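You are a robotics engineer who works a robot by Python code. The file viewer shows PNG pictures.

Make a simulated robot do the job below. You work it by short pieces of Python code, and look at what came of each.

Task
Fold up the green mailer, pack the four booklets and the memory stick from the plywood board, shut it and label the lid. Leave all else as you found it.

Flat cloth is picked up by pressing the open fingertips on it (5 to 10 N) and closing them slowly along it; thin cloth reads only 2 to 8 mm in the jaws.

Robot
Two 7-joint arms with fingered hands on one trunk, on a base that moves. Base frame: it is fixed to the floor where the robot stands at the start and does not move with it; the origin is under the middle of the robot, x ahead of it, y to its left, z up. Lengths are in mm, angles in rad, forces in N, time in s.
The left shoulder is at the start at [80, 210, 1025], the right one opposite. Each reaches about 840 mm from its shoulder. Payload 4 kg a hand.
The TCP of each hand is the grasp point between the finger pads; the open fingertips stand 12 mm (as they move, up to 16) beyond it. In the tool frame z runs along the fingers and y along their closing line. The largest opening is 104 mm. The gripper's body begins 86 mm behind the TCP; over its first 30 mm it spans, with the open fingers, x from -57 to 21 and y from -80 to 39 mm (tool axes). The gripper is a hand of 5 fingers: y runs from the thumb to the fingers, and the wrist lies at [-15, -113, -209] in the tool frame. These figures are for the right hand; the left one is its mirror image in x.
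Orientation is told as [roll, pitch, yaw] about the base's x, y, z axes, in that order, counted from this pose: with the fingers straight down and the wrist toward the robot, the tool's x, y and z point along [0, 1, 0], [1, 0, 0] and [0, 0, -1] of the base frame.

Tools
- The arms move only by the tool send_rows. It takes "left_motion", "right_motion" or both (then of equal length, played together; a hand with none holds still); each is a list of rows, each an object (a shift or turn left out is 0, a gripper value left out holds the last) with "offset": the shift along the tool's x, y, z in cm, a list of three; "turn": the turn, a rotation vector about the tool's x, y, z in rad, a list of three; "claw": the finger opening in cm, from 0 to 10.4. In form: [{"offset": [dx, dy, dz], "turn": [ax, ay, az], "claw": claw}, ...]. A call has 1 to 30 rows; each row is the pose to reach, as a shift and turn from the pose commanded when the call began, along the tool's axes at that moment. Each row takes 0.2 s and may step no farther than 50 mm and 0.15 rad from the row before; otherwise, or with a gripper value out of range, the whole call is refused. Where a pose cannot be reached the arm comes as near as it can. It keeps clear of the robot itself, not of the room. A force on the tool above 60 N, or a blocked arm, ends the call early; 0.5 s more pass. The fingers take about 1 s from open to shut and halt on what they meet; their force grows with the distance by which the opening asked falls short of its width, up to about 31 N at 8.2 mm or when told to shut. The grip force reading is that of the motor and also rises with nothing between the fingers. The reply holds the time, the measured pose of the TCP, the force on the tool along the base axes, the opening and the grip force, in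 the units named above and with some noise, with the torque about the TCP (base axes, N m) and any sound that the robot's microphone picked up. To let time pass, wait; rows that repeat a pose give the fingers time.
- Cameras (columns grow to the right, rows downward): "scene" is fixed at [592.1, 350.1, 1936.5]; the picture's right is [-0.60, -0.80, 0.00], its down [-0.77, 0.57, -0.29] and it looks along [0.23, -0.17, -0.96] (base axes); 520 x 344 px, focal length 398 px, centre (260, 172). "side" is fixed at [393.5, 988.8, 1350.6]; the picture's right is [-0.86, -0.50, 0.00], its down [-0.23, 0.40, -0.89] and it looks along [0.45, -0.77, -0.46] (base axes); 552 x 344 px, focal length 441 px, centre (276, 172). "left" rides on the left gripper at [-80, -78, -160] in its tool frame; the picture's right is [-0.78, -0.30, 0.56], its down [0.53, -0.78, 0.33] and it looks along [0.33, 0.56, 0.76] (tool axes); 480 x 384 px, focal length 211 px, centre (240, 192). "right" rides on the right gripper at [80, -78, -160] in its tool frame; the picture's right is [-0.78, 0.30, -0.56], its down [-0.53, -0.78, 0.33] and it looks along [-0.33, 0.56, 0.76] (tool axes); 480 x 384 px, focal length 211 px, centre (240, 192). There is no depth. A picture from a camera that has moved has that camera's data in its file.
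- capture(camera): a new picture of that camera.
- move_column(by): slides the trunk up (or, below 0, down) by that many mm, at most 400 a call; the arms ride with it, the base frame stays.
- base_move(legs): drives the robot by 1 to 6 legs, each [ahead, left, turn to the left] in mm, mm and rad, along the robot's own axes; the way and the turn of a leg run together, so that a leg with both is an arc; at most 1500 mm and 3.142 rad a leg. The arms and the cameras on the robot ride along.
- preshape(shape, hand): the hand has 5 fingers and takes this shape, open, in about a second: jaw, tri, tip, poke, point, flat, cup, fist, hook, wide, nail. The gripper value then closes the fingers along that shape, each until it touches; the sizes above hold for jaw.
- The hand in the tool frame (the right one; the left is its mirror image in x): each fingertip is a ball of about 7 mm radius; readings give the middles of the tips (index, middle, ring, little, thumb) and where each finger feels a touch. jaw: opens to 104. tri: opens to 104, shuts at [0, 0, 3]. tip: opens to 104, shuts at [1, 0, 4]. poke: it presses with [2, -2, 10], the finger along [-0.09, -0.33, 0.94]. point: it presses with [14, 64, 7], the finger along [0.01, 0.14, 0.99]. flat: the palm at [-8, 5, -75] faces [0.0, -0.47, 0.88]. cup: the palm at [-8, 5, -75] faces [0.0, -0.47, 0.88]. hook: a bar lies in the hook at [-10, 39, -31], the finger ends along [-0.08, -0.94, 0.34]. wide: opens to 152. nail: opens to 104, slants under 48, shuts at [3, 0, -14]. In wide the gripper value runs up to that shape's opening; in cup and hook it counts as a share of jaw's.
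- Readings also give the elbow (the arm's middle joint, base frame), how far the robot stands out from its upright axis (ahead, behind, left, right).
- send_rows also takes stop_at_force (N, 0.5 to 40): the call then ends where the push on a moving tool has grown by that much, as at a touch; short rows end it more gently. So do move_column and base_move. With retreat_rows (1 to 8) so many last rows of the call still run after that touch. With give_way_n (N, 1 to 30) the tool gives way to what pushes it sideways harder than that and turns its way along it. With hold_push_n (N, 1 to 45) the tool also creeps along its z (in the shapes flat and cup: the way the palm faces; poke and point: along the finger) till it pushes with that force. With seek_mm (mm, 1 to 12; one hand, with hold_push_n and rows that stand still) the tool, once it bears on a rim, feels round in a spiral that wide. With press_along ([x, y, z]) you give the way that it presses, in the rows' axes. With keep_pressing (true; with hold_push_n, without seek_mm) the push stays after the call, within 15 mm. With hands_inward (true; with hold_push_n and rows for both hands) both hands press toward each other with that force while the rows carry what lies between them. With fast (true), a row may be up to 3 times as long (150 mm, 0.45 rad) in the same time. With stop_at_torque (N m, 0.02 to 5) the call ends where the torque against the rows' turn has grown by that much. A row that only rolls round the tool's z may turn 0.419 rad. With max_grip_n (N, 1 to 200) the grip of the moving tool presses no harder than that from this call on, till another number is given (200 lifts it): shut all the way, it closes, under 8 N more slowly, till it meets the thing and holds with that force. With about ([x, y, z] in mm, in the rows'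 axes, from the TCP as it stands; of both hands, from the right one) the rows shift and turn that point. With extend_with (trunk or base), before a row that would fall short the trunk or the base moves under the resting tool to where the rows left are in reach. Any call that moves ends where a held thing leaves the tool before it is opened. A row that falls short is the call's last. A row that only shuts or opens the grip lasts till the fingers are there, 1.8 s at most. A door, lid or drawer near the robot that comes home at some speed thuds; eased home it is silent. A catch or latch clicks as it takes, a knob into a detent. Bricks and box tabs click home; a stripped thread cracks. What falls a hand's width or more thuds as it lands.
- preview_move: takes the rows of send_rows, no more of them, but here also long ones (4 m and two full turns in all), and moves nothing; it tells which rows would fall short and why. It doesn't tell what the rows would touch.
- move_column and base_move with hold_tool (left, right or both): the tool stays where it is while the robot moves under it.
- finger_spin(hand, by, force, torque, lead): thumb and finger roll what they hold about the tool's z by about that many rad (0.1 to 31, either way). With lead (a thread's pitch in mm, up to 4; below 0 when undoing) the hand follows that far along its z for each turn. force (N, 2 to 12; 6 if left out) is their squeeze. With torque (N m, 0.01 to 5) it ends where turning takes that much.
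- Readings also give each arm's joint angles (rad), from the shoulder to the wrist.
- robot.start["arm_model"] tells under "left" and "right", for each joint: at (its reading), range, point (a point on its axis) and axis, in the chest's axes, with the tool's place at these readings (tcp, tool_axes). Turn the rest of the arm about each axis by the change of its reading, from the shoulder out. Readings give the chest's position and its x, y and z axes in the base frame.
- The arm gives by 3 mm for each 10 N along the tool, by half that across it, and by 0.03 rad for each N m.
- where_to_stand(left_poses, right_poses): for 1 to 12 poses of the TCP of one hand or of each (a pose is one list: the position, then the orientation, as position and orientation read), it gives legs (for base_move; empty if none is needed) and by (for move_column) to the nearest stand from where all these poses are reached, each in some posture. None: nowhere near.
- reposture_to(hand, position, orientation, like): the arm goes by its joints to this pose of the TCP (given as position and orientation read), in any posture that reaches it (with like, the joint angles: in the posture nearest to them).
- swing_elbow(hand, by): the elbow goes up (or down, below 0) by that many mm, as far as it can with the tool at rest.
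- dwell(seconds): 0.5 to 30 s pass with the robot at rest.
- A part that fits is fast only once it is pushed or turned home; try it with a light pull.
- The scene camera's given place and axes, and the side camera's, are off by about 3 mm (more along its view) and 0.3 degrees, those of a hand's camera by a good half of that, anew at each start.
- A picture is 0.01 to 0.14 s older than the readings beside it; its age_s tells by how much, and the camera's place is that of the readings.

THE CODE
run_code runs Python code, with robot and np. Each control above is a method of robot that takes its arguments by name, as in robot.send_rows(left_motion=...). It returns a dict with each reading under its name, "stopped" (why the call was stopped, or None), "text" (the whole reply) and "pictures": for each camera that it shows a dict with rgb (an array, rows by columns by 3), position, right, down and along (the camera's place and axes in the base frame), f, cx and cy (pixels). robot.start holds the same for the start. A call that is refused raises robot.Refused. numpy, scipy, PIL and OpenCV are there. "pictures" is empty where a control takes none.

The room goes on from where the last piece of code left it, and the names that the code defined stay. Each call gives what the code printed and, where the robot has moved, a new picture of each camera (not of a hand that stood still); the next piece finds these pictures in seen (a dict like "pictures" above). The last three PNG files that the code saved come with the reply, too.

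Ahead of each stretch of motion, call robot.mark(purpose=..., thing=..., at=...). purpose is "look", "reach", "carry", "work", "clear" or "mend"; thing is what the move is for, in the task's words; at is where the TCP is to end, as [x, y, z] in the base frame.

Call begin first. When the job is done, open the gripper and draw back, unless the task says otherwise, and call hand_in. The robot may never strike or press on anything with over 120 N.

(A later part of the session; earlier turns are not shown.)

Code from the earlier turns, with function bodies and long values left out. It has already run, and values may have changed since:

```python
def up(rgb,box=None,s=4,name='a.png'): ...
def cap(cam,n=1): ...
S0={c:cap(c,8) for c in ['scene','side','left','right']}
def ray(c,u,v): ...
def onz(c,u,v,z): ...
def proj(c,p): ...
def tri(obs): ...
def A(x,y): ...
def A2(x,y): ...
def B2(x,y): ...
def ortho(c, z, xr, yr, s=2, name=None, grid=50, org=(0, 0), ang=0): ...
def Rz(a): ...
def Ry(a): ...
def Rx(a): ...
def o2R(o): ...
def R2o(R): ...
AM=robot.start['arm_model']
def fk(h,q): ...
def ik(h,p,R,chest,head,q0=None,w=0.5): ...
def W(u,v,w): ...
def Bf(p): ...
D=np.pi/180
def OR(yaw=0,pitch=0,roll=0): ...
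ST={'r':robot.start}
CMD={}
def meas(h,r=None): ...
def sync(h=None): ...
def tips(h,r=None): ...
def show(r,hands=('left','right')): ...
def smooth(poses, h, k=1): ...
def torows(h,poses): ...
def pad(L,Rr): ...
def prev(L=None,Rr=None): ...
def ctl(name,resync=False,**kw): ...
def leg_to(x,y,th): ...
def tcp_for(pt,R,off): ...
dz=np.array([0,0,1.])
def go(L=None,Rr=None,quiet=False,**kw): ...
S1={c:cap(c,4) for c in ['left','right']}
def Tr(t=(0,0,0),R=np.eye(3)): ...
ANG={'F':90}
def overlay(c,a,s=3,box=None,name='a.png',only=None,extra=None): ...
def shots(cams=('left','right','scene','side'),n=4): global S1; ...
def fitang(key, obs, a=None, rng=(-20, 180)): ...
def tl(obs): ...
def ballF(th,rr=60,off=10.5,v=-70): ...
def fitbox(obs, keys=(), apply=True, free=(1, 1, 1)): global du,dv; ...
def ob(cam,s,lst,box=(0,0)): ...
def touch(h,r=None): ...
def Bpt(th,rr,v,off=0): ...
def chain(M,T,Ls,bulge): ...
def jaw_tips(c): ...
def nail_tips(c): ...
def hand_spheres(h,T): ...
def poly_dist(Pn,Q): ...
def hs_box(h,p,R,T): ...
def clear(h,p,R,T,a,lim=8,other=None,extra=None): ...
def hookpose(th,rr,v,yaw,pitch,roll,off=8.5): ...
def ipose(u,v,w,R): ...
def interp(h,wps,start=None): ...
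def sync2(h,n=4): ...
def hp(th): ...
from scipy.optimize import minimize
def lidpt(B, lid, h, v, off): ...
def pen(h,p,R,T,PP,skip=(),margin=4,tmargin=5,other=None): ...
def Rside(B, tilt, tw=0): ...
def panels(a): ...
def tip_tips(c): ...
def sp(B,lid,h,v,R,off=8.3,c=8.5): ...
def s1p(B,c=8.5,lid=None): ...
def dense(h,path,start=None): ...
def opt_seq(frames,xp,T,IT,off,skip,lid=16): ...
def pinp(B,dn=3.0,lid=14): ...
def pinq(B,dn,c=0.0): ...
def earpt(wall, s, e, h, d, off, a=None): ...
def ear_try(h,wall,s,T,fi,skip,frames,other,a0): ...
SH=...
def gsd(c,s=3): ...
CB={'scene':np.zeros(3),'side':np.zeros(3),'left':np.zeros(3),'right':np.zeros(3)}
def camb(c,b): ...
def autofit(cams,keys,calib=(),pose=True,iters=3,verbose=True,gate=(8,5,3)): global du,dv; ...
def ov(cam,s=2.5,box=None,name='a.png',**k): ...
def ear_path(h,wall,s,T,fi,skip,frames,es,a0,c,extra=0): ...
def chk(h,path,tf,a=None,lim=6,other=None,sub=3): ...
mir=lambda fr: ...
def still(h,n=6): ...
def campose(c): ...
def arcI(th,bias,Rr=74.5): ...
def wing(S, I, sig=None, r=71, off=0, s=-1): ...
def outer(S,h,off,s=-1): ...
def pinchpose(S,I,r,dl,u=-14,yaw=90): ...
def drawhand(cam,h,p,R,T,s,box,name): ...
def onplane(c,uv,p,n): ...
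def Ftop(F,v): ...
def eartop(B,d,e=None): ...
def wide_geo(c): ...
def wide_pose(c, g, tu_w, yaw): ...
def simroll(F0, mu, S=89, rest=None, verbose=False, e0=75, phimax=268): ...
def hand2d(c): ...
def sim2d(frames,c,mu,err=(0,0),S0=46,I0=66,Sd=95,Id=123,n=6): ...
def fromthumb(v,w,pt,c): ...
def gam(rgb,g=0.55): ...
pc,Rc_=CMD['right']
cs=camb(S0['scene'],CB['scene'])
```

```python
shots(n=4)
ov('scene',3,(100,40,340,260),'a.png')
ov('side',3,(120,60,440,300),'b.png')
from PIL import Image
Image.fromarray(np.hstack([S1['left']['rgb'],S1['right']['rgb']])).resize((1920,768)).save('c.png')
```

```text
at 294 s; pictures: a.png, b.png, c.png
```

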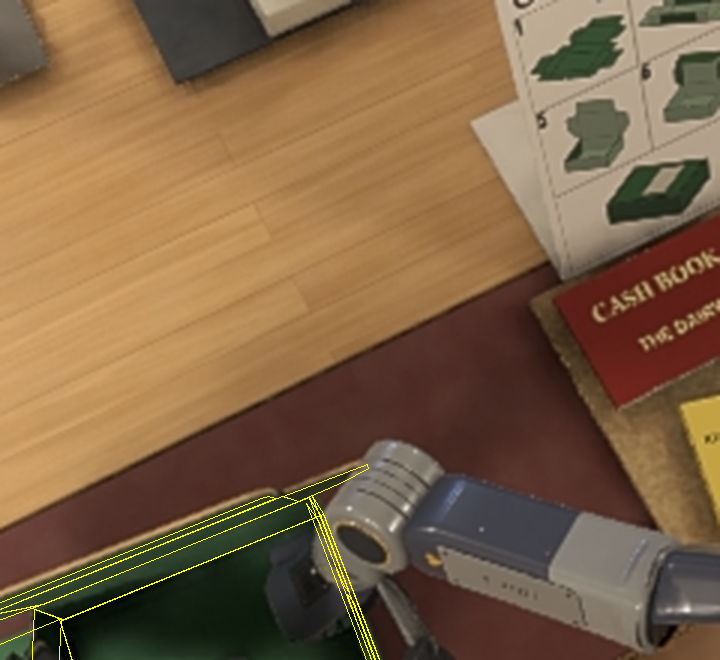

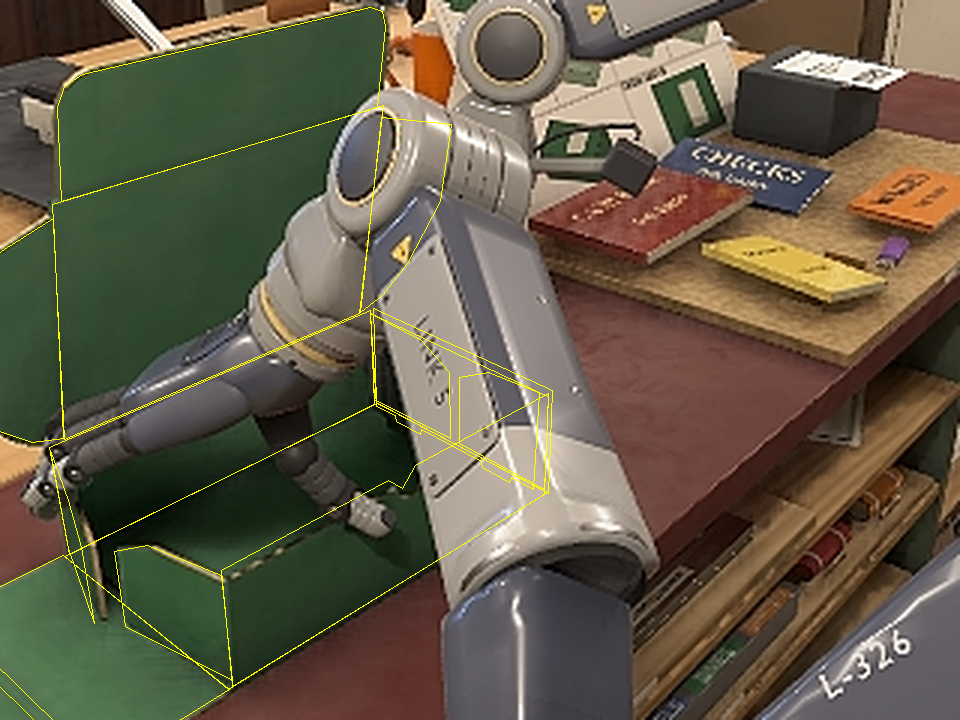

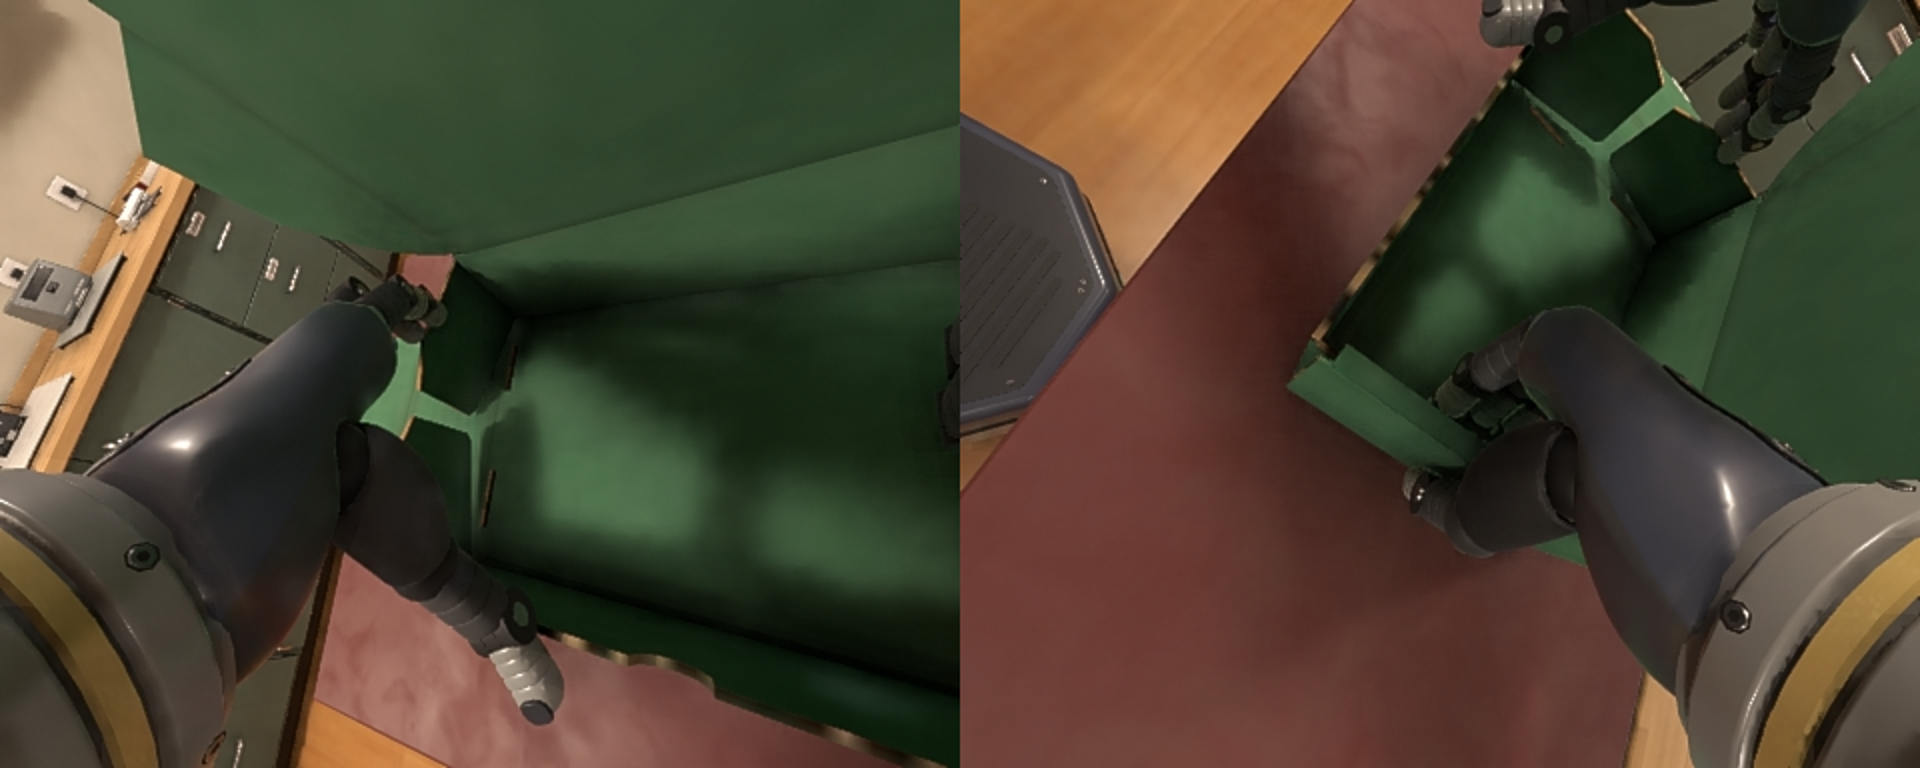

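```python
print(ST['r']['text'])
nm,C,rr=hand2d(2.6)
for n_,c_,r_ in zip(nm,C,rr): 
    if c_[1]>-75: print(n_,c_,r_)
```

```text
time_s: 293.8
left_position: [795.4, 558.2, 938.9]
left_orientation: [-0.004, -0.024, 0.328]
left_wrist_force: [-1.4, -0.3, 3.3]
left_mean force: [-1.27, -0.13, 3.82]
left_moment: [0.11, -0.24, 0.02]
left_width: 151.4
left_gripper_force: 0.1
left_shape: wide
left_fingertips: [[-6.3, 81.5, -14.2], [11.0, 83.3, -13.9], [27.0, 84.3, -18.0], [46.2, 77.6, -37.1], [0.2, -85.1, -17.0]]
left_touch: [[-6.4, 88.5, -10.1], [8.0, 80.6, -9.8], -, -, [-1.8, -68.2, -16.9]]
left_joint angles: [0.436, 0.859, -1.0, 1.517, 0.164, -1.611, 0.993]
left_elbow: [492.3, 739.6, 1022.4]
right_position: [762.6, 355.2, 903.4]
right_orientation: [-0.003, 0.261, 1.364]
right_wrist_force: [-0.5, 3.1, 3.0]
right_mean force: [-0.2, 2.48, 3.08]
right_moment: [0.07, -0.03, 0.02]
right_width: 12.1
right_gripper_force: 6.0
right_shape: jaw
right_fingertips: [[7.1, 13.2, 4.3], [-10.6, 13.0, 2.1], [-26.7, 13.1, -1.7], [-43.5, 12.0, -11.9], [0.2, -9.9, 2.4]]
right_touch: [[7.0, 8.3, 6.0], [-10.4, 6.2, 3.9], -, -, [0.1, -2.9, 0.7]]
right_joint angles: [0.154, 1.646, -2.147, 0.901, -0.784, 0.941, 2.145]
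right_elbow: [536.0, 141.2, 1257.6]
right joints allow a turn about the tool's z of: [0.524, -0.524]
trunk travel left (down, up): [-601.0, 239.0]
robot x, y, heading: [195.7, 447.0, -0.098]
stands out: [678.0, 270.0, 393.0, 349.0]
chest position: [194.2, 449.5, 1224.2]
chest axes: [[0.9953, -0.0966, -0.0023], [0.0966, 0.9953, -0.0006], [0.0024, 0.0003, 1.0]]
heard: click, click
mid1 [ 35.6 -73.9] 8.477777777777778
mid1 [ 35.9 -68.4] 8.366666666666665
mid1 [ 36.2 -62.8] 8.255555555555555
mid1 [ 36.5 -57.3] 8.144444444444444
mid1 [ 36.8 -51.7] 8.033333333333333
mid1 [ 37.1 -46.2] 7.922222222222222
mid1 [ 37.4 -40.6] 7.811111111111111
mid1 [ 37.7 -35.1] 7.7
mid2 [ 37.7 -35.1] 7.7
mid2 [ 36.2 -30.1] 7.6000000000000005
mid2 [ 34.7 -25.1] 7.5
mid2 [ 33.3 -20.1] 7.4
mid2 [ 31.8 -15.1] 7.3
mid2 [ 30.3 -10.1] 7.2
mid3 [ 30.3 -10.1] 7.0
mid3 [26.9 -5.4] 6.9
mid3 [23.4 -0.7] 6.8
mid3 [20.  4.] 6.7
th1 [-35.4 -71.2] 14.42222222222222
th1 [-36.5 -66. ] 13.977777777777778
th1 [-37.5 -60.8] 13.533333333333333
th1 [-38.6 -55.6] 13.088888888888889
th1 [-39.7 -50.3] 12.644444444444444
th1 [-40.8 -45.1] 12.2
th2 [-40.8 -45.1] 9.2
th2 [-39.8 -40.3] 9.116666666666665
th2 [-38.7 -35.4] 9.033333333333333
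th2 [-37.7 -30.5] 8.95
th2 [-36.6 -25.6] 8.866666666666665
th2 [-35.5 -20.7] 8.783333333333333
th2 [-34.5 -15.9] 8.7
th3 [-34.5 -15.9] 7.8999999999999995
th3 [-31.  -11.2] 7.7749999999999995
th3 [-27.6  -6.6] 7.6499999999999995
th3 [-24.1  -1.9] 7.5249999999999995
th3 [-20.7   2.8] 7.3999999999999995
at 294 s; pictures: none, as the robot has not moved
```

```python
def hand2f(c,k=3):
    nm,C,rr=hand2d(c); o=[]
    for n in ['mid1','mid2','mid3','th1','th2','th3']:
        m=nm==n; A=C[m]; r=rr[m]; K=max(2,int(np.linalg.norm(A[-1]-A[0])/1.5))
        for s in np.linspace(0,1,K): o.append((n,A[0]+(A[-1]-A[0])*s,r[0]+(r[-1]-r[0])*s))
    return np.array([a[0] for a in o]),np.array([a[1] for a in o]),np.array([a[2] for a in o])
def sim3(frames,c,mu,err=(0,0),S0=0,I0=0,Sd=0,Id=0,n=8,kS=93.,kI=93.):
    nm,C,rr=hand2f(c); fr=np.array(frames,float); th=np.char.startswith(nm.astype(str),'th'); groups=[np.where(th)[0],np.where(~th)[0]]; kc=np.array([kS,kI,kI])
    def HF(f):
        v,w,pt=f; a=-pt*D; return np.array([v,w])+err,np.array([[np.cos(a),np.sin(a)],[np.sin(a),-np.cos(a)]])
    def links(q):
        o=np.array([-123,1.2]); out=[]; a=0
        for an,L in zip(q,(74,6.5,73)):
            a+=an; t=np.array([-np.cos(a),np.sin(a)]); out.append((o,t,L)); o=o+L*t
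        return out
    def con(L,X):
        res=[]
        for li,(o,t,Ln) in enumerate(L):
            s=np.clip((X-o)@t,0,Ln); V=X-o-s[:,None]*t; dd=np.linalg.norm(V,axis=1); d=dd-rr-1.2
            for g in groups:
                j=g[d[g].argmin()]; res.append((d[j],li,s[j],j,V[j]/max(dd[j],1e-9)))
        return res
    q=np.array([S0,I0/2,I0/2])*D; rest=np.array([Sd,Id/2,Id/2])*0.5*D; N=np.zeros(6); kp=2.0; out=[]; Hp=HF(fr[0])
    for t in np.arange(0,len(fr)-1+1e-6,1/n):
        f=[np.interp(t,np.arange(len(fr)),fr[:,i]) for i in range(3)]; Hn=HF(f); X=Hn[0]+C@Hn[1]; q0=q.copy(); L0=links(q0)
        for it in range(3):
            cs=con(links(q),X); fc=[]
            for k,(d,li,s,j,nv) in enumerate(cs):
                if N[k]>1e-3:
                    P=X[j]-nv*rr[j]; loc=Hn[1]@(P-Hn[0]); dP=P-(Hp[0]+loc@Hp[1]); fc.append((k,li,s,np.array([-nv[1],nv[0]]),dP,L0[li][0]+s*L0[li][1]))
            def E(x):
                x=q0+x*D; L=links(x); sm=lambda y,ep:np.sqrt(y*y+ep*ep)
                e=0.5*np.sum(kc*(x-rest)**2)+0.5*kp*sum(min(cc[0],0)**2 for cc in con(L,X))+7*np.sum(sm(x-q0,1e-3))+3e4*max(0,x[0]-91*D)**2+3e4*min(0,x[0])**2+7*np.sin(x[0])+2*np.sin(x.sum())
                for k,li,s,tg,dP,Q0 in fc: e+=mu*N[k]*sm(tg@(L[li][0]+s*L[li][1]-Q0-dP),0.05)
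                return e
            s=minimize(E,(q-q0)/D,method='Nelder-Mead',options=dict(xatol=3e-2,fatol=1e-3,initial_simplex=(q-q0)/D+np.r_[np.zeros((1,3)),np.eye(3)*1.0]))
            q=q0+s.x*D; cs=con(links(q),X); N=0.4*N+0.6*kp*np.array([max(0,-cc[0]) for cc in cs])
        rest=np.maximum(rest,0.5*q); Hp=Hn; L=links(q)
        o,tt,_=L[2]; ve=max(-132,-123-71/max(np.tan(q[0]),1e-3)+2.4) if q[0]<np.pi/2 else -120.6; gap=(o[1]+(ve-o[0])*tt[1]/tt[0]-1.2-71.5) if tt[0]>0.1 and o[0]<ve<o[0]+77*tt[0] else 99
        kt=np.argmax(N[0::2]); kf=np.argmax(N[1::2]); S_=[0,74,80.5]
        out.append((t,q[0]/D,(q[1]+q[2])/D,q.sum()/D,N[0::2].sum(),S_[kt]+cs[2*kt][2] if N[0::2].max()>.02 else -1,N[1::2].sum(),S_[kf]+cs[2*kf+1][2]-80.5 if N[1::2].max()>.02 else -99,C[cs[2*kf+1][3]][1],gap,(X[:,1]-rr)[X[:,0]>-255].min() if (X[:,0]>-255).any() else 99))
    return np.array(out)[::n]
TH=[(-205,60,-49),(-190,60,-49),(-175,60,-49),(-162,60,-49),(-150,61,-48),(-141,62,-45),(-134.5,63,-38),(-132.5,64,-28),(-132.5,64,-16),(-132.5,61,-5),(-132.8,58,0),(-133,53,4),(-133,46,6),(-133,39,6)]
FR=[fromthumb(*t,2.6) for t in TH]
import time; t0=time.time()
np.set_printoptions(precision=1,suppress=True,linewidth=200)
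print('t S I sum Nth s_th Nf r_f zf gap floor')
print(np.c_[np.array(FR),sim3(FR,2.6,0.9,S0=46,I0=66,Sd=95,Id=123,n=5)]); print(time.time()-t0)
```

```text
t S I sum Nth s_th Nf r_f zf gap floor
[[-193.5   77.4  -49.     0.    46.    66.   111.9    0.    -1.     0.   -99.     4.    99.    52.6]
 [-178.5   77.4  -49.     1.    50.1   74.6  124.7    0.    -1.     0.6   25.7    4.    47.7   52.6]
 [-163.5   77.4  -49.     2.    57.5   85.5  143.     0.    -1.     1.    23.2    4.    19.5   52.6]
 [-150.5   77.4  -49.     3.    65.5   90.8  156.3    0.    -1.     1.2   21.5    4.    10.2   52.6]
 [-138.2   78.2  -48.     4.    74.1   91.2  165.4    0.    -1.     0.8   20.5    4.     7.3   53.6]
 [-128.3   78.6  -45.     5.    81.2   90.5  171.7    0.3   62.8    0.6   20.3    4.    99.    54.6]
 [-119.9   77.9  -38.     6.    87.3   92.3  179.6    0.1   62.3    1.3   20.2    4.    99.    55.6]
 [-115.5   76.1  -28.     7.    90.5  100.9  191.4    0.    -1.     1.6   20.     4.    99.    56.6]
 [-113.4   72.3  -16.     8.    91.   116.5  207.5    0.    -1.     1.9   22.     4.    99.    56.6]
 [-112.1   65.5   -5.     9.    90.9  133.6  224.5    0.    -1.     2.    26.3    4.    99.    53.6]
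 [-112.1   60.8    0.    10.    88.7  140.7  229.4    0.3   57.     1.7   32.1    4.    99.    50. ]
 [-112.2   54.3    4.    11.    88.1  148.5  236.6    0.6   52.1    1.6   37.4    4.    99.    42.2]
 [-112.2   46.6    6.    12.    87.7  154.5  242.2    0.8   45.2    1.5   44.     4.    99.    33.8]
 [-112.2   39.6    6.    13.    87.1  158.1  245.2    1.    38.3    1.3   50.1    4.    99.    26.8]]
1.0154204368591309
at 294 s; pictures: none, as the robot has not moved
```

```python
def fromfinger(v,w,pt,c):
    T=jaw_tips(c)[1]; a=-pt*D; y=np.array([np.cos(a),np.sin(a)]); z=np.array([np.sin(a),-np.cos(a)]); q=np.array([v,w])-T[1]*y-T[2]*z; return (q[0],q[1],pt)
FB=[(-262,-35,-62),(-262,-15,-62),(-260,5,-62),(-256,25,-61),(-249,45,-59),(-239,63,-56),(-226,77,-53),(-211,86,-51),(-194,89,-49)]
FL0=[fromfinger(*t,2.6) for t in FB]
for mu in (0.4,0.8,1.3):
    print('mu',mu,' t S I sum Nth s_th Nf r_f zf gap floor')
    print(np.c_[np.array(FL0+FR),sim3(FL0+FR,2.6,mu,n=6)])
```

```text
mu 0.4  t S I sum Nth s_th Nf r_f zf gap floor
[[-274.9  -50.8  -62.     0.    -0.    -0.    -0.     0.    -1.     0.   -99.    -0.2   99.    99. ]
 [-274.9  -30.8  -62.     1.     5.     2.9    8.     0.    -1.     0.1   73.   -25.7   99.    99. ]
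 [-272.9  -10.8  -62.     2.     9.7    7.6   17.3    0.    -1.     0.2   73.   -24.2   99.    99. ]
 [-269.2    9.4  -61.     3.    14.7   12.3   26.9    0.    -1.     0.2   73.   -21.1   99.    99. ]
 [-262.7   29.9  -59.     4.    20.1   17.3   37.3    0.    -1.     0.2   73.   -19.5   99.    38.3]
 [-253.5   48.7  -56.     5.    25.6   22.3   47.9    0.    -1.     0.2   73.   -17.9   99.    56.3]
 [-241.2   63.4  -53.     6.    30.5   28.6   59.1    0.    -1.     0.3   63.6  -10.1   99.    37.8]
 [-226.7   73.   -51.     7.    33.2   38.9   72.1    0.    -1.     0.4   61.5  -10.1   99.    47.8]
 [-210.1   76.5  -49.     8.    40.1   43.5   83.6    0.    -1.     0.6   35.4    4.    99.    51.7]
 [-193.5   77.4  -49.     9.    50.3   44.7   94.9    0.    -1.     0.9   25.     4.    99.    52.6]
 [-178.5   77.4  -49.    10.    60.6   45.4  106.     0.    -1.     1.1   16.3    4.    99.    52.6]
 [-163.5   77.4  -49.    11.    71.7   45.7  117.4    0.    -1.     1.5    9.8    4.    31.3   52.6]
 [-150.5   77.4  -49.    12.    81.2   45.6  126.8    0.    -1.     1.7    6.4    4.     9.1   52.6]
 [-138.2   78.2  -48.    13.    90.    43.3  133.3    0.    -1.     0.9    5.7    4.    99.    53.6]
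 [-128.3   78.6  -45.    14.    91.1   64.1  155.2    0.    -1.     2.5    9.4    4.    99.    54.6]
 [-119.9   77.9  -38.    15.    91.1   84.7  175.7    0.    -1.     2.2   15.3    4.    99.    55.6]
 [-115.5   76.1  -28.    16.    91.    98.9  189.9    0.    -1.     2.    19.2    4.    99.    56.6]
 [-113.4   72.3  -16.    17.    89.1  115.6  204.7    0.3   62.9    1.9   24.7    4.    99.    56.6]
 [-112.1   65.5   -5.    18.    88.7  132.3  221.     0.9   60.     1.9   29.2    4.    99.    53.6]
 [-112.1   60.8    0.    19.    88.2  140.7  228.9    1.1   57.1    1.8   32.9    4.    99.    50. ]
 [-112.2   54.3    4.    20.    87.7  148.4  236.1    1.3   52.2    1.6   38.1    4.    99.    42.2]
 [-112.2   46.6    6.    21.    87.3  154.4  241.7    1.5   45.2    1.5   44.6    4.    99.    33.8]
 [-112.2   39.6    6.    22.    86.7  158.   244.7    1.6   38.3    1.3   50.8    4.    99.    26.8]]
mu 0.8  t S I sum Nth s_th Nf r_f zf gap floor
[[-274.9  -50.8  -62.     0.    -0.    -0.    -0.     0.    -1.     0.   -99.    -0.2   99.    99. ]
 [-274.9  -30.8  -62.     1.     5.1    2.9    7.9    0.    -1.     0.1   73.   -25.7   99.    99. ]
 [-272.9  -10.8  -62.     2.     9.9    7.2   17.1    0.    -1.     0.1   73.   -24.2   99.    99. ]
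 [-269.2    9.4  -61.     3.    14.9   11.8   26.7    0.    -1.     0.2   73.   -22.6   99.    99. ]
 [-262.7   29.9  -59.     4.    20.6   16.3   36.9    0.    -1.     0.2   73.   -19.5   99.    38.3]
 [-253.5   48.7  -56.     5.    26.4   20.8   47.2    0.    -1.     0.2   72.8  -17.9   99.    56.3]
 [-241.2   63.4  -53.     6.    30.9   27.6   58.6    0.    -1.     0.3   63.4  -10.1   99.    37.8]
 [-226.7   73.   -51.     7.    33.1   39.1   72.1    0.    -1.     0.4   61.5  -10.1   99.    47.8]
 [-210.1   76.5  -49.     8.    33.8   57.4   91.2    0.    -1.     0.7   40.6    4.    99.    51.7]
 [-193.5   77.4  -49.     9.    36.7   74.   110.7    0.    -1.     0.9   37.9    4.    99.    52.6]
 [-178.5   77.4  -49.    10.    41.9   85.7  127.6    0.    -1.     1.1   35.7    4.    44.5   52.6]
 [-163.5   77.4  -49.    11.    52.9   90.4  143.3    5.5   74.     1.    29.1    4.    19.4   52.6]
 [-150.5   77.4  -49.    12.    63.    92.6  155.6    1.2   70.1    1.6   24.9    4.    10.5   52.6]
 [-138.2   78.2  -48.    13.    72.5   92.1  164.6    1.7   65.2    1.2   22.8    4.     7.3   53.6]
 [-128.3   78.6  -45.    14.    80.5   90.4  170.9    1.8   62.9    1.2   21.3    4.    99.    54.6]
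 [-119.9   77.9  -38.    15.    86.8   92.1  178.8    1.2   62.3    1.8   21.     4.    99.    55.6]
 [-115.5   76.1  -28.    16.    89.9  100.2  190.     0.    -1.     1.9   20.9    4.    99.    56.6]
 [-113.4   72.3  -16.    17.    91.   115.4  206.4    0.    -1.     2.1   21.8    4.    99.    56.6]
 [-112.1   65.5   -5.    18.    89.1  132.2  221.3    0.1   59.9    1.9   28.5    4.    99.    53.6]
 [-112.1   60.8    0.    19.    88.6  140.7  229.2    0.5   57.     1.8   32.3    4.    99.    50. ]
 [-112.2   54.3    4.    20.    88.   148.5  236.5    0.8   52.1    1.6   37.6    4.    99.    42.2]
 [-112.2   46.6    6.    21.    87.6  154.5  242.     1.    45.2    1.5   44.1    4.    99.    33.8]
 [-112.2   39.6    6.    22.    87.   158.1  245.     1.2   38.3    1.3   50.3    4.    99.    26.8]]
mu 1.3  t S I sum Nth s_th Nf r_f zf gap floor
[[-274.9  -50.8  -62.     0.    -0.    -0.    -0.     0.    -1.     0.   -99.    -0.2   99.    99. ]
 [-274.9  -30.8  -62.     1.     5.1    2.8    7.9    0.    -1.     0.1   73.   -25.7   99.    99. ]
 [-272.9  -10.8  -62.     2.    10.     7.    17.     0.    -1.     0.1   73.   -24.2   99.    99. ]
 [-269.2    9.4  -61.     3.    15.2   11.3   26.5    0.    -1.     0.1   73.   -22.6   99.    99. ]
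 [-262.7   29.9  -59.     4.    21.    15.4   36.5    0.    -1.     0.2   73.   -19.5   99.    38.3]
 [-253.5   48.7  -56.     5.    27.1   19.4   46.5    0.    -1.     0.2   73.   -19.5   99.    56.3]
 [-241.2   63.4  -53.     6.    31.4   26.6   58.1    0.    -1.     0.3   63.2  -10.1   99.    37.8]
 [-226.7   73.   -51.     7.    33.4   38.5   71.9    0.    -1.     0.4   61.3  -10.1   99.    47.8]
 [-210.1   76.5  -49.     8.    33.4   58.2   91.6    0.    -1.     0.7   41.1    4.    99.    51.7]
 [-193.5   77.4  -49.     9.    36.3   74.7  111.     0.    -1.     0.9   38.4    4.    99.    52.6]
 [-178.5   77.4  -49.    10.    41.5   86.2  127.7    0.    -1.     1.1   36.2    4.    44.4   52.6]
 [-163.5   77.4  -49.    11.    48.7   93.1  141.8   20.8   75.6    0.1   33.9    4.    19.3   52.6]
 [-150.5   77.4  -49.    12.    62.9   91.8  154.8    1.2   70.1    1.2   24.6    4.    10.2   52.6]
 [-138.2   78.2  -48.    13.    72.2   91.2  163.4    2.3   65.2    1.1   22.9    4.     7.    53.6]
 [-128.3   78.6  -45.    14.    80.2   89.6  169.8    2.4   63.     1.1   21.4    4.    99.    54.6]
 [-119.9   77.9  -38.    15.    86.6   91.5  178.1    1.6   62.4    1.5   21.     4.    99.    55.6]
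 [-115.5   76.1  -28.    16.    89.8   99.7  189.5    0.    -1.     1.7   20.8    4.    99.    56.6]
 [-113.4   72.3  -16.    17.    91.1  115.   206.1    0.    -1.     2.    21.5    4.    99.    56.6]
 [-112.1   65.5   -5.    18.    91.   133.   224.     0.    -1.     2.    25.8    4.    99.    53.6]
 [-112.1   60.8    0.    19.    91.   142.   233.     0.    -1.     1.9   29.1    4.    99.    50. ]
 [-112.2   54.3    4.    20.    88.4  148.5  236.8    0.1   52.1    1.6   36.9    4.    99.    42.2]
 [-112.2   46.6    6.    21.    87.9  154.5  242.4    0.5   45.1    1.4   43.6    4.    99.    33.8]
 [-112.2   39.6    6.    22.    87.4  158.1  245.4    0.7   38.2    1.3   49.7    4.    99.    26.8]]
at 294 s; pictures: none, as the robot has not moved
```

```python
def Lpose(f,u=-15,yaw=-91):
    v,w,pt=f; return W(u,-v,w),OR(yaw,pt,0)
FB=[(-262,-35,-62),(-262,-15,-62),(-260,5,-62),(-256,25,-62),(-249,45,-62),(-239,63,-62),(-226,77,-62),(-211,85,-62),(-194,88,-62),(-177,89,-61),(-162,89,-60),(-147,89,-57)]
FL0=[fromfinger(*t,2.6) for t in FB]
test=[FL0[0],FL0[3],FL0[6],FL0[10],FR[5],FR[8],FR[13],(-111.5,25,15)]
qL=np.array(ST['r']['left_joint angles']); qR=np.array(ST['r']['right_joint angles'])
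print(np.array(AM['left']['range']).T)
np.set_printoptions(precision=2,suppress=True,linewidth=200)
def evalstand(x,y,th,z,verbose=False):
    ch=np.array([x-1.3,y+2.6,z]); q=qL.copy(); o=[]
    for f in test:
        p,R=Lpose(f); q,e,m=ik('left',p,R,ch,th,q); o.append((e,m))
        if verbose: print(f,q,e,m)
    q,e,m=ik('right',W(-13,-105,13),OR(88,3,0),ch,th,qR); q2,e2,m2=ik('right',*CMD['right'],ch,th,qR)
    o=np.array(o); print((x,y,th,z),'L err',o[:,0].round(0),'marg',o[:,1],'R',round(e),round(m,2),round(e2),round(m2,2))
for st in [(330,610,-.35,1224),(330,610,-.35,1120),(330,640,-.45,1180),(330,640,-.45,1100),(340,680,-.45,1150),(320,600,-.5,1150),(350,720,-.55,1150)]:
    evalstand(*st)
```

```text
[[-1.9 -1.2 -2.6  0.  -2.9 -2.  -3. ]
 [ 1.9  2.2  2.6  2.6  2.9  2.   3. ]]
(330, 610, -0.35, 1224) L err [27.  7.  0.  0.  0.  0.  0.  0.] marg [0.   0.   0.05 0.23 0.46 0.67 0.72 0.71] R 0 0.86 0 0.76
(330, 610, -0.35, 1120) L err [0. 0. 0. 0. 0. 0. 0. 0.] marg [0.   0.03 0.15 0.3  0.47 0.6  0.6  0.58] R 0 0.68 0 0.59
(330, 640, -0.45, 1180) L err [3. 0. 0. 0. 0. 0. 0. 0.] marg [0.   0.03 0.15 0.29 0.48 0.67 0.7  0.67] R 0 0.77 0 0.67
(330, 640, -0.45, 1100) L err [0. 0. 0. 0. 0. 0. 0. 0.] marg [0.03 0.1  0.2  0.34 0.5  0.6  0.59 0.56] R 0 0.64 0 0.56
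(340, 680, -0.45, 1150) L err [0. 0. 0. 0. 0. 0. 0. 0.] marg [0.08 0.15 0.25 0.39 0.57 0.71 0.69 0.65] R 0 0.7 0 0.61
(320, 600, -0.5, 1150) L err [11.  0.  0.  0.  0.  0.  0.  0.] marg [0.   0.   0.06 0.21 0.39 0.57 0.63 0.62] R 0 0.74 0 0.64
(350, 720, -0.55, 1150) L err [0. 0. 0. 0. 0. 0. 0. 0.] marg [0.15 0.19 0.28 0.42 0.6  0.75 0.71 0.66] R 0 0.63 0 0.56
at 294 s; pictures: none, as the robot has not moved
```

```python
evalstand(335,660,-.42,1150,True)
def yawtest(st,yaws):
    x,y,th,z=st; ch=np.array([x-1.3,y+2.6,z]); 
    for yw in yaws:
        p,R=Lpose(FL0[0],-15,yw); q,e,m=ik('left',p,R,ch,th,qL); print(st,yw,q,round(e),round(m,2))
yawtest((335,660,-.42,1150),[-91,-80,-70]); yawtest((335,660,-.42,1224),[-91,-80,-70]); yawtest((330,620,-.35,1190),[-91,-80,-70])
Image.fromarray(np.vstack([np.array(Image.fromarray(S1['scene']['rgb']).resize((1300,860))),])).save('a.png')
Image.fromarray(S1['side']['rgb']).resize((1380,860)).save('b.png')
Image.fromarray(S0['scene']['rgb']).resize((1300,860)).save('c.png')
print(robot.start['text'][:1500])
```

```text
(np.float64(-274.9212216271535), np.float64(-50.78106560603497), -62) [ 1.    0.77 -0.91  0.55  2.22 -1.98 -1.93] 0.05065048175081817 0.02442494360009273
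(np.float64(-268.9212216271535), np.float64(9.218934393965027), -62) [ 1.11  0.76 -0.94  0.84  2.28 -1.89 -1.71] 0.028525247178119956 0.11256691397913365
(np.float64(-238.92122162715353), np.float64(61.21893439396503), -62) [ 1.12  0.72 -0.87  1.08  2.26 -1.79 -1.51] 0.019786690418148033 0.21659711951962635
(np.float64(-175.46410161513776), np.float64(73.67949192431124), -60) [ 1.03  0.64 -0.82  1.26  2.16 -1.65 -1.42] 0.01342385920699213 0.3616458789576571
(np.float64(-128.32511094723114), np.float64(78.56397634929488), -45) [ 1.    0.73 -0.94  1.45  2.   -1.47 -1.24] 0.007988010433353348 0.540783241598775
(np.float64(-113.383917164972), np.float64(72.34227199534683), -16) [ 0.94  1.12 -1.2   1.58  1.83 -1.33 -0.9 ] 0.005013687781643976 0.6810687727772655
(np.float64(-112.1508065392749), np.float64(39.57380923420402), 6) [ 0.79  1.34 -1.38  1.57  1.68 -1.33 -0.68] 0.0046424254031416515 0.6737523741508022
(-111.5, 25, 15) [ 0.7   1.4  -1.45  1.54  1.62 -1.37 -0.6 ] 0.00503297404511637 0.6403333569324732
(335, 660, -0.42, 1150) L err [0. 0. 0. 0. 0. 0. 0. 0.] marg [0.02 0.11 0.22 0.36 0.54 0.68 0.67 0.64] R 0 0.72 0 0.63
(335, 660, -0.42, 1150) -91 [ 1.    0.77 -0.91  0.55  2.22 -1.98 -1.93] 0 0.02
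(335, 660, -0.42, 1150) -80 [ 1.18  0.61 -0.87  0.81  2.14 -1.82 -1.84] 0 0.18
(335, 660, -0.42, 1150) -70 [ 1.26  0.44 -0.71  1.01  1.98 -1.74 -1.76] 0 0.27
(335, 660, -0.42, 1224) -91 [ 0.84  0.87 -1.63  0.14  2.86 -2.01 -2.29] 11 0.0
(335, 660, -0.42, 1224) -80 [ 0.95  0.67 -0.68  0.36  2.01 -1.93 -2.14] 0 0.08
(335, 660, -0.42, 1224) -70 [ 1.13  0.5  -0.68  0.65  1.98 -1.79 -2.04] 0 0.22
(330, 620, -0.35, 1190) -91 [ 0.87  0.94 -1.64  0.23  2.86 -2.01 -2.21] 14 0.0
(330, 620, -0.35, 1190) -80 [ 0.94  0.74 -0.73  0.39  2.08 -1.96 -2.06] 0 0.04
(330, 620, -0.35, 1190) -70 [ 1.12  0.58 -0.74  0.68  2.05 -1.8  -1.96] 0 0.2
time_s: 0.0
left_position: [438.2, 417.4, 1075.7]
left_orientation: [-0.001, 0.003, 0.0]
left_wrist_force: [0.3, 0.0, -0.3]
left_moment: [0.01, -0.01, -0.03]
left_width: 103.7
left_gripper_force: 0.1
left_shape: jaw
left_fingertips: [[-6.4, 58.9, 2.6], [11.2, 59.0, 4.0], [27.8, 59.3, -0.1], [43.1, 57.0, -18.8], [0.5, -58.8, 2.6]]
left_joint angles: [1.157, 1.618, -0.492, 1.466, 1.29, -2.012, 0.147]
left_elbow: [191.8, 489.0, 1020.4]
right_position: [492.4, 5.4, 1080.7]
right_orientation: [-0.001, 0.0, 0.0]
right_wrist_force: [-0.1, -0.3, 0.2]
right_moment: [0.0, 0.0, 0.02]
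right_width: 103.6
right_gripper_force: 0.0
right_shape: jaw
right_fingertips: [[6.2, 58.3, 3.2], [-10.7, 59.2, 4.0], [-27.2, 59.4, 0.4], [-42.8, 56.9, -20.4], [0.4, -58.5, 1.7]]
right_joint angles: [0.086, 1.895, -0.944, 1.34, 1.082, -2.014, 1.049]
right_elbow: [368.1, -253.1, 1108.6]
trunk travel left (down, up): [-400.0, 440.0]
robot x, y, heading: [1.0, 0.7, -0.003]
stands out: [570.0, 270.0, 553.0, 321.0]
chest position: [2.1, 2.2, 1023.6]
chest axes: [[1.0, 0.0, -0.0026], [0.0, 1.0, -0.0013], [0.0026, 0.0013, 1.0]]
at 294 s; pictures: a.png, b.png, c.png
```

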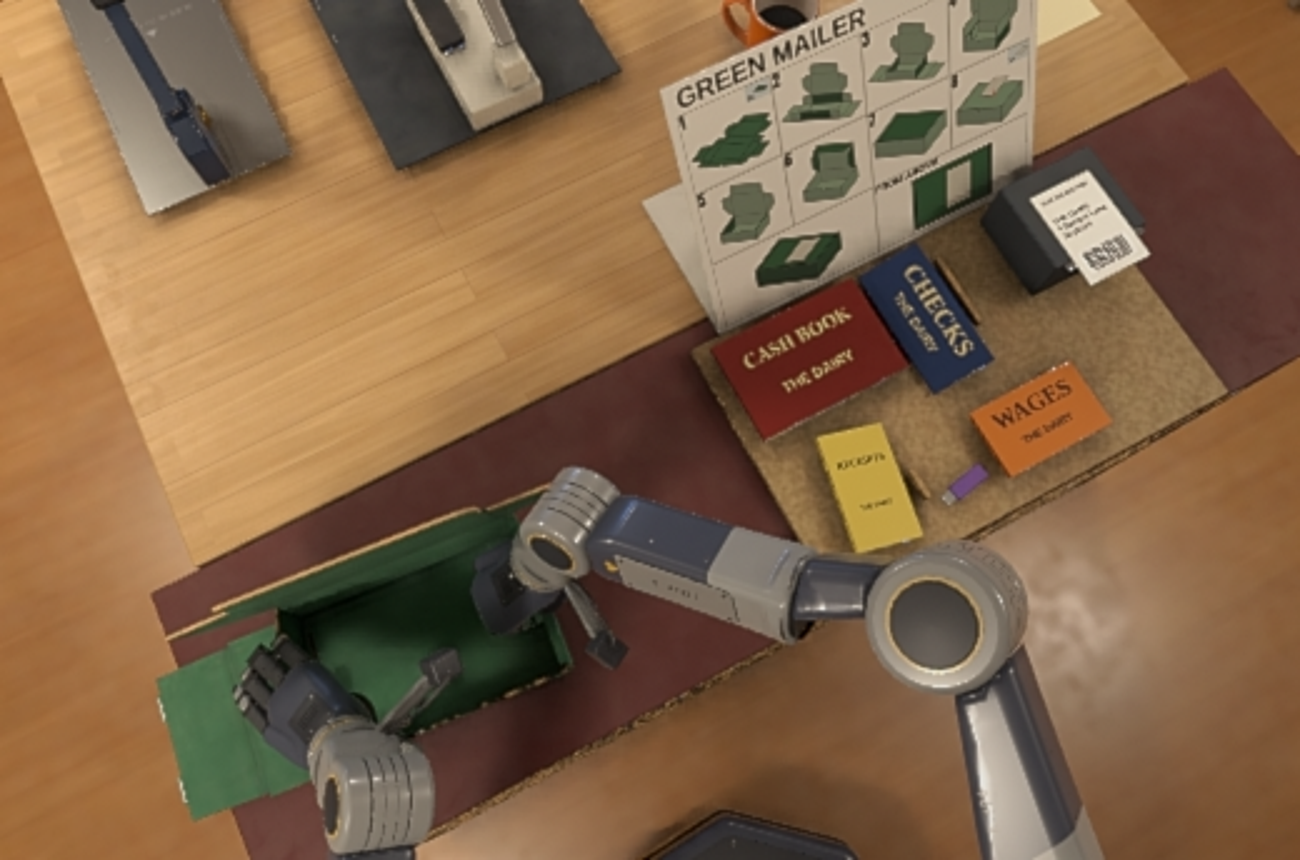

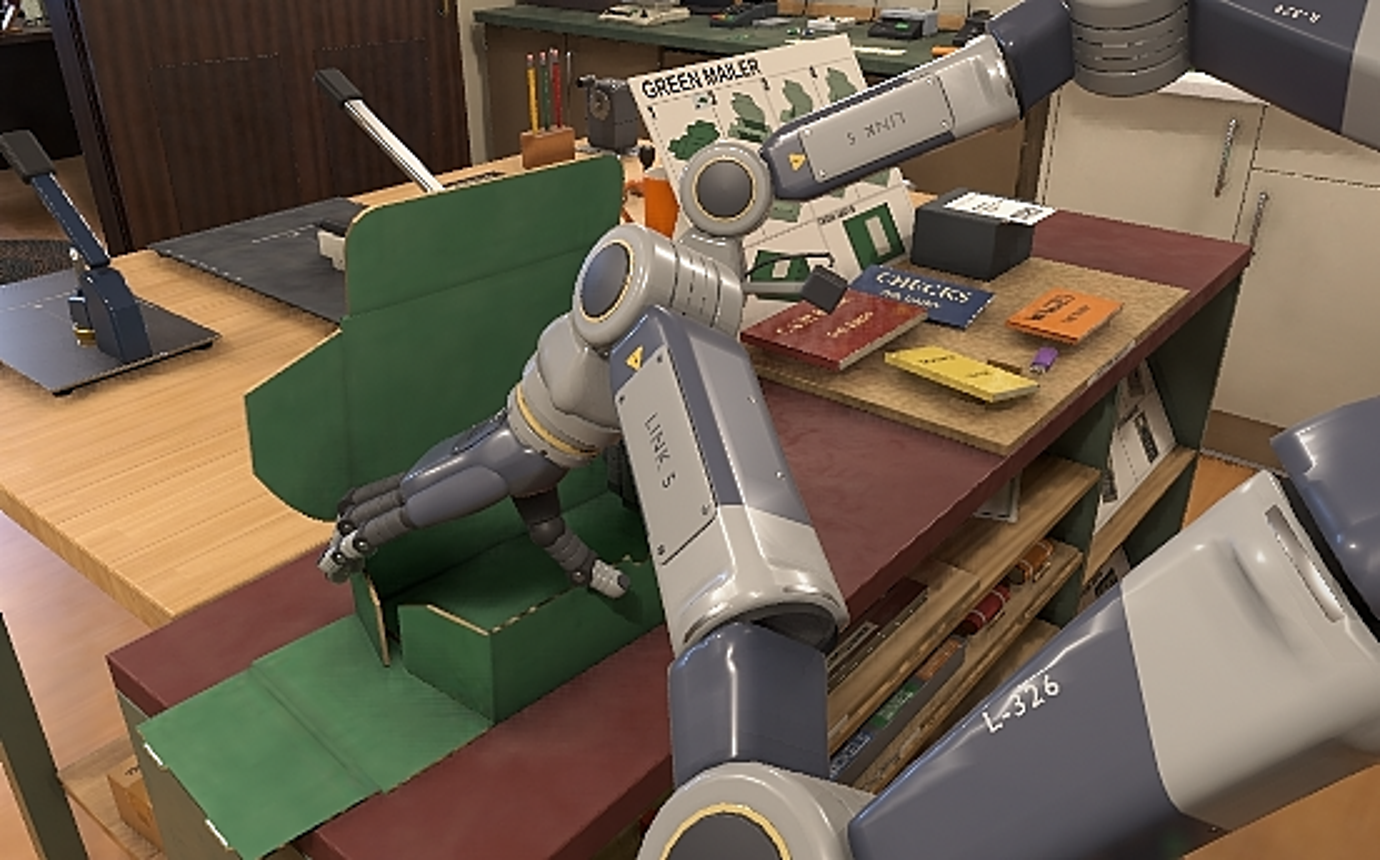

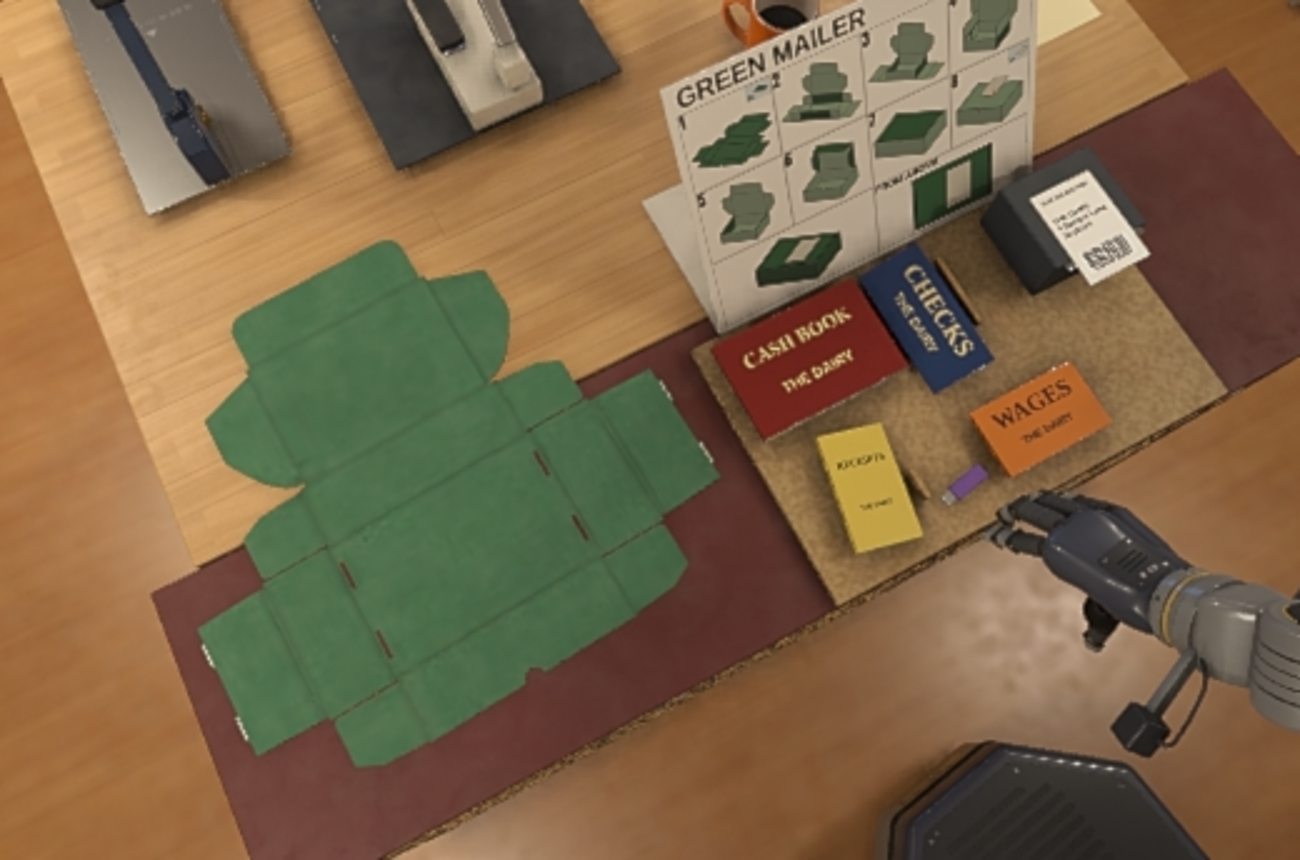

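```python
up(gam(S0['scene']['rgb'],0.6),(340,285,520,344),7,'a.png')
up(gam(S1['scene']['rgb'],0.6),(240,300,420,344),7,'b.png')
for z in (200,250,300,350):
    print(z,[onz(S0['scene'],x/2.5,y/2.5,z)[:2].round() for x,y in [(990,743),(1130,762),(895,830),(1215,858)]],
      [(Rz(0.098)@(onz(S1['scene'],x/2.5,y/2.5,z)-[195.7,447,0]))[:2].round() for x,y in [(722,812),(830,838),(650,858)]])
```

```text
200 [array([238., -91.]), array([  77., -256.]), array([230., 124.]), array([-110., -262.])] [array([235., -92.]), array([ 111., -221.]), array([236.,  44.])]
250 [array([248., -78.]), array([  92., -239.]), array([241., 130.]), array([ -90., -244.])] [array([240., -91.]), array([ 119., -216.]), array([241.,  41.])]
300 [array([259., -66.]), array([ 107., -221.]), array([251., 137.]), array([ -70., -227.])] [array([244., -90.]), array([ 128., -212.]), array([246.,  38.])]
350 [array([269., -53.]), array([ 122., -204.]), array([262., 143.]), array([ -49., -209.])] [array([249., -89.]), array([ 136., -207.]), array([251.,  35.])]
at 294 s; pictures: a.png, b.png
```

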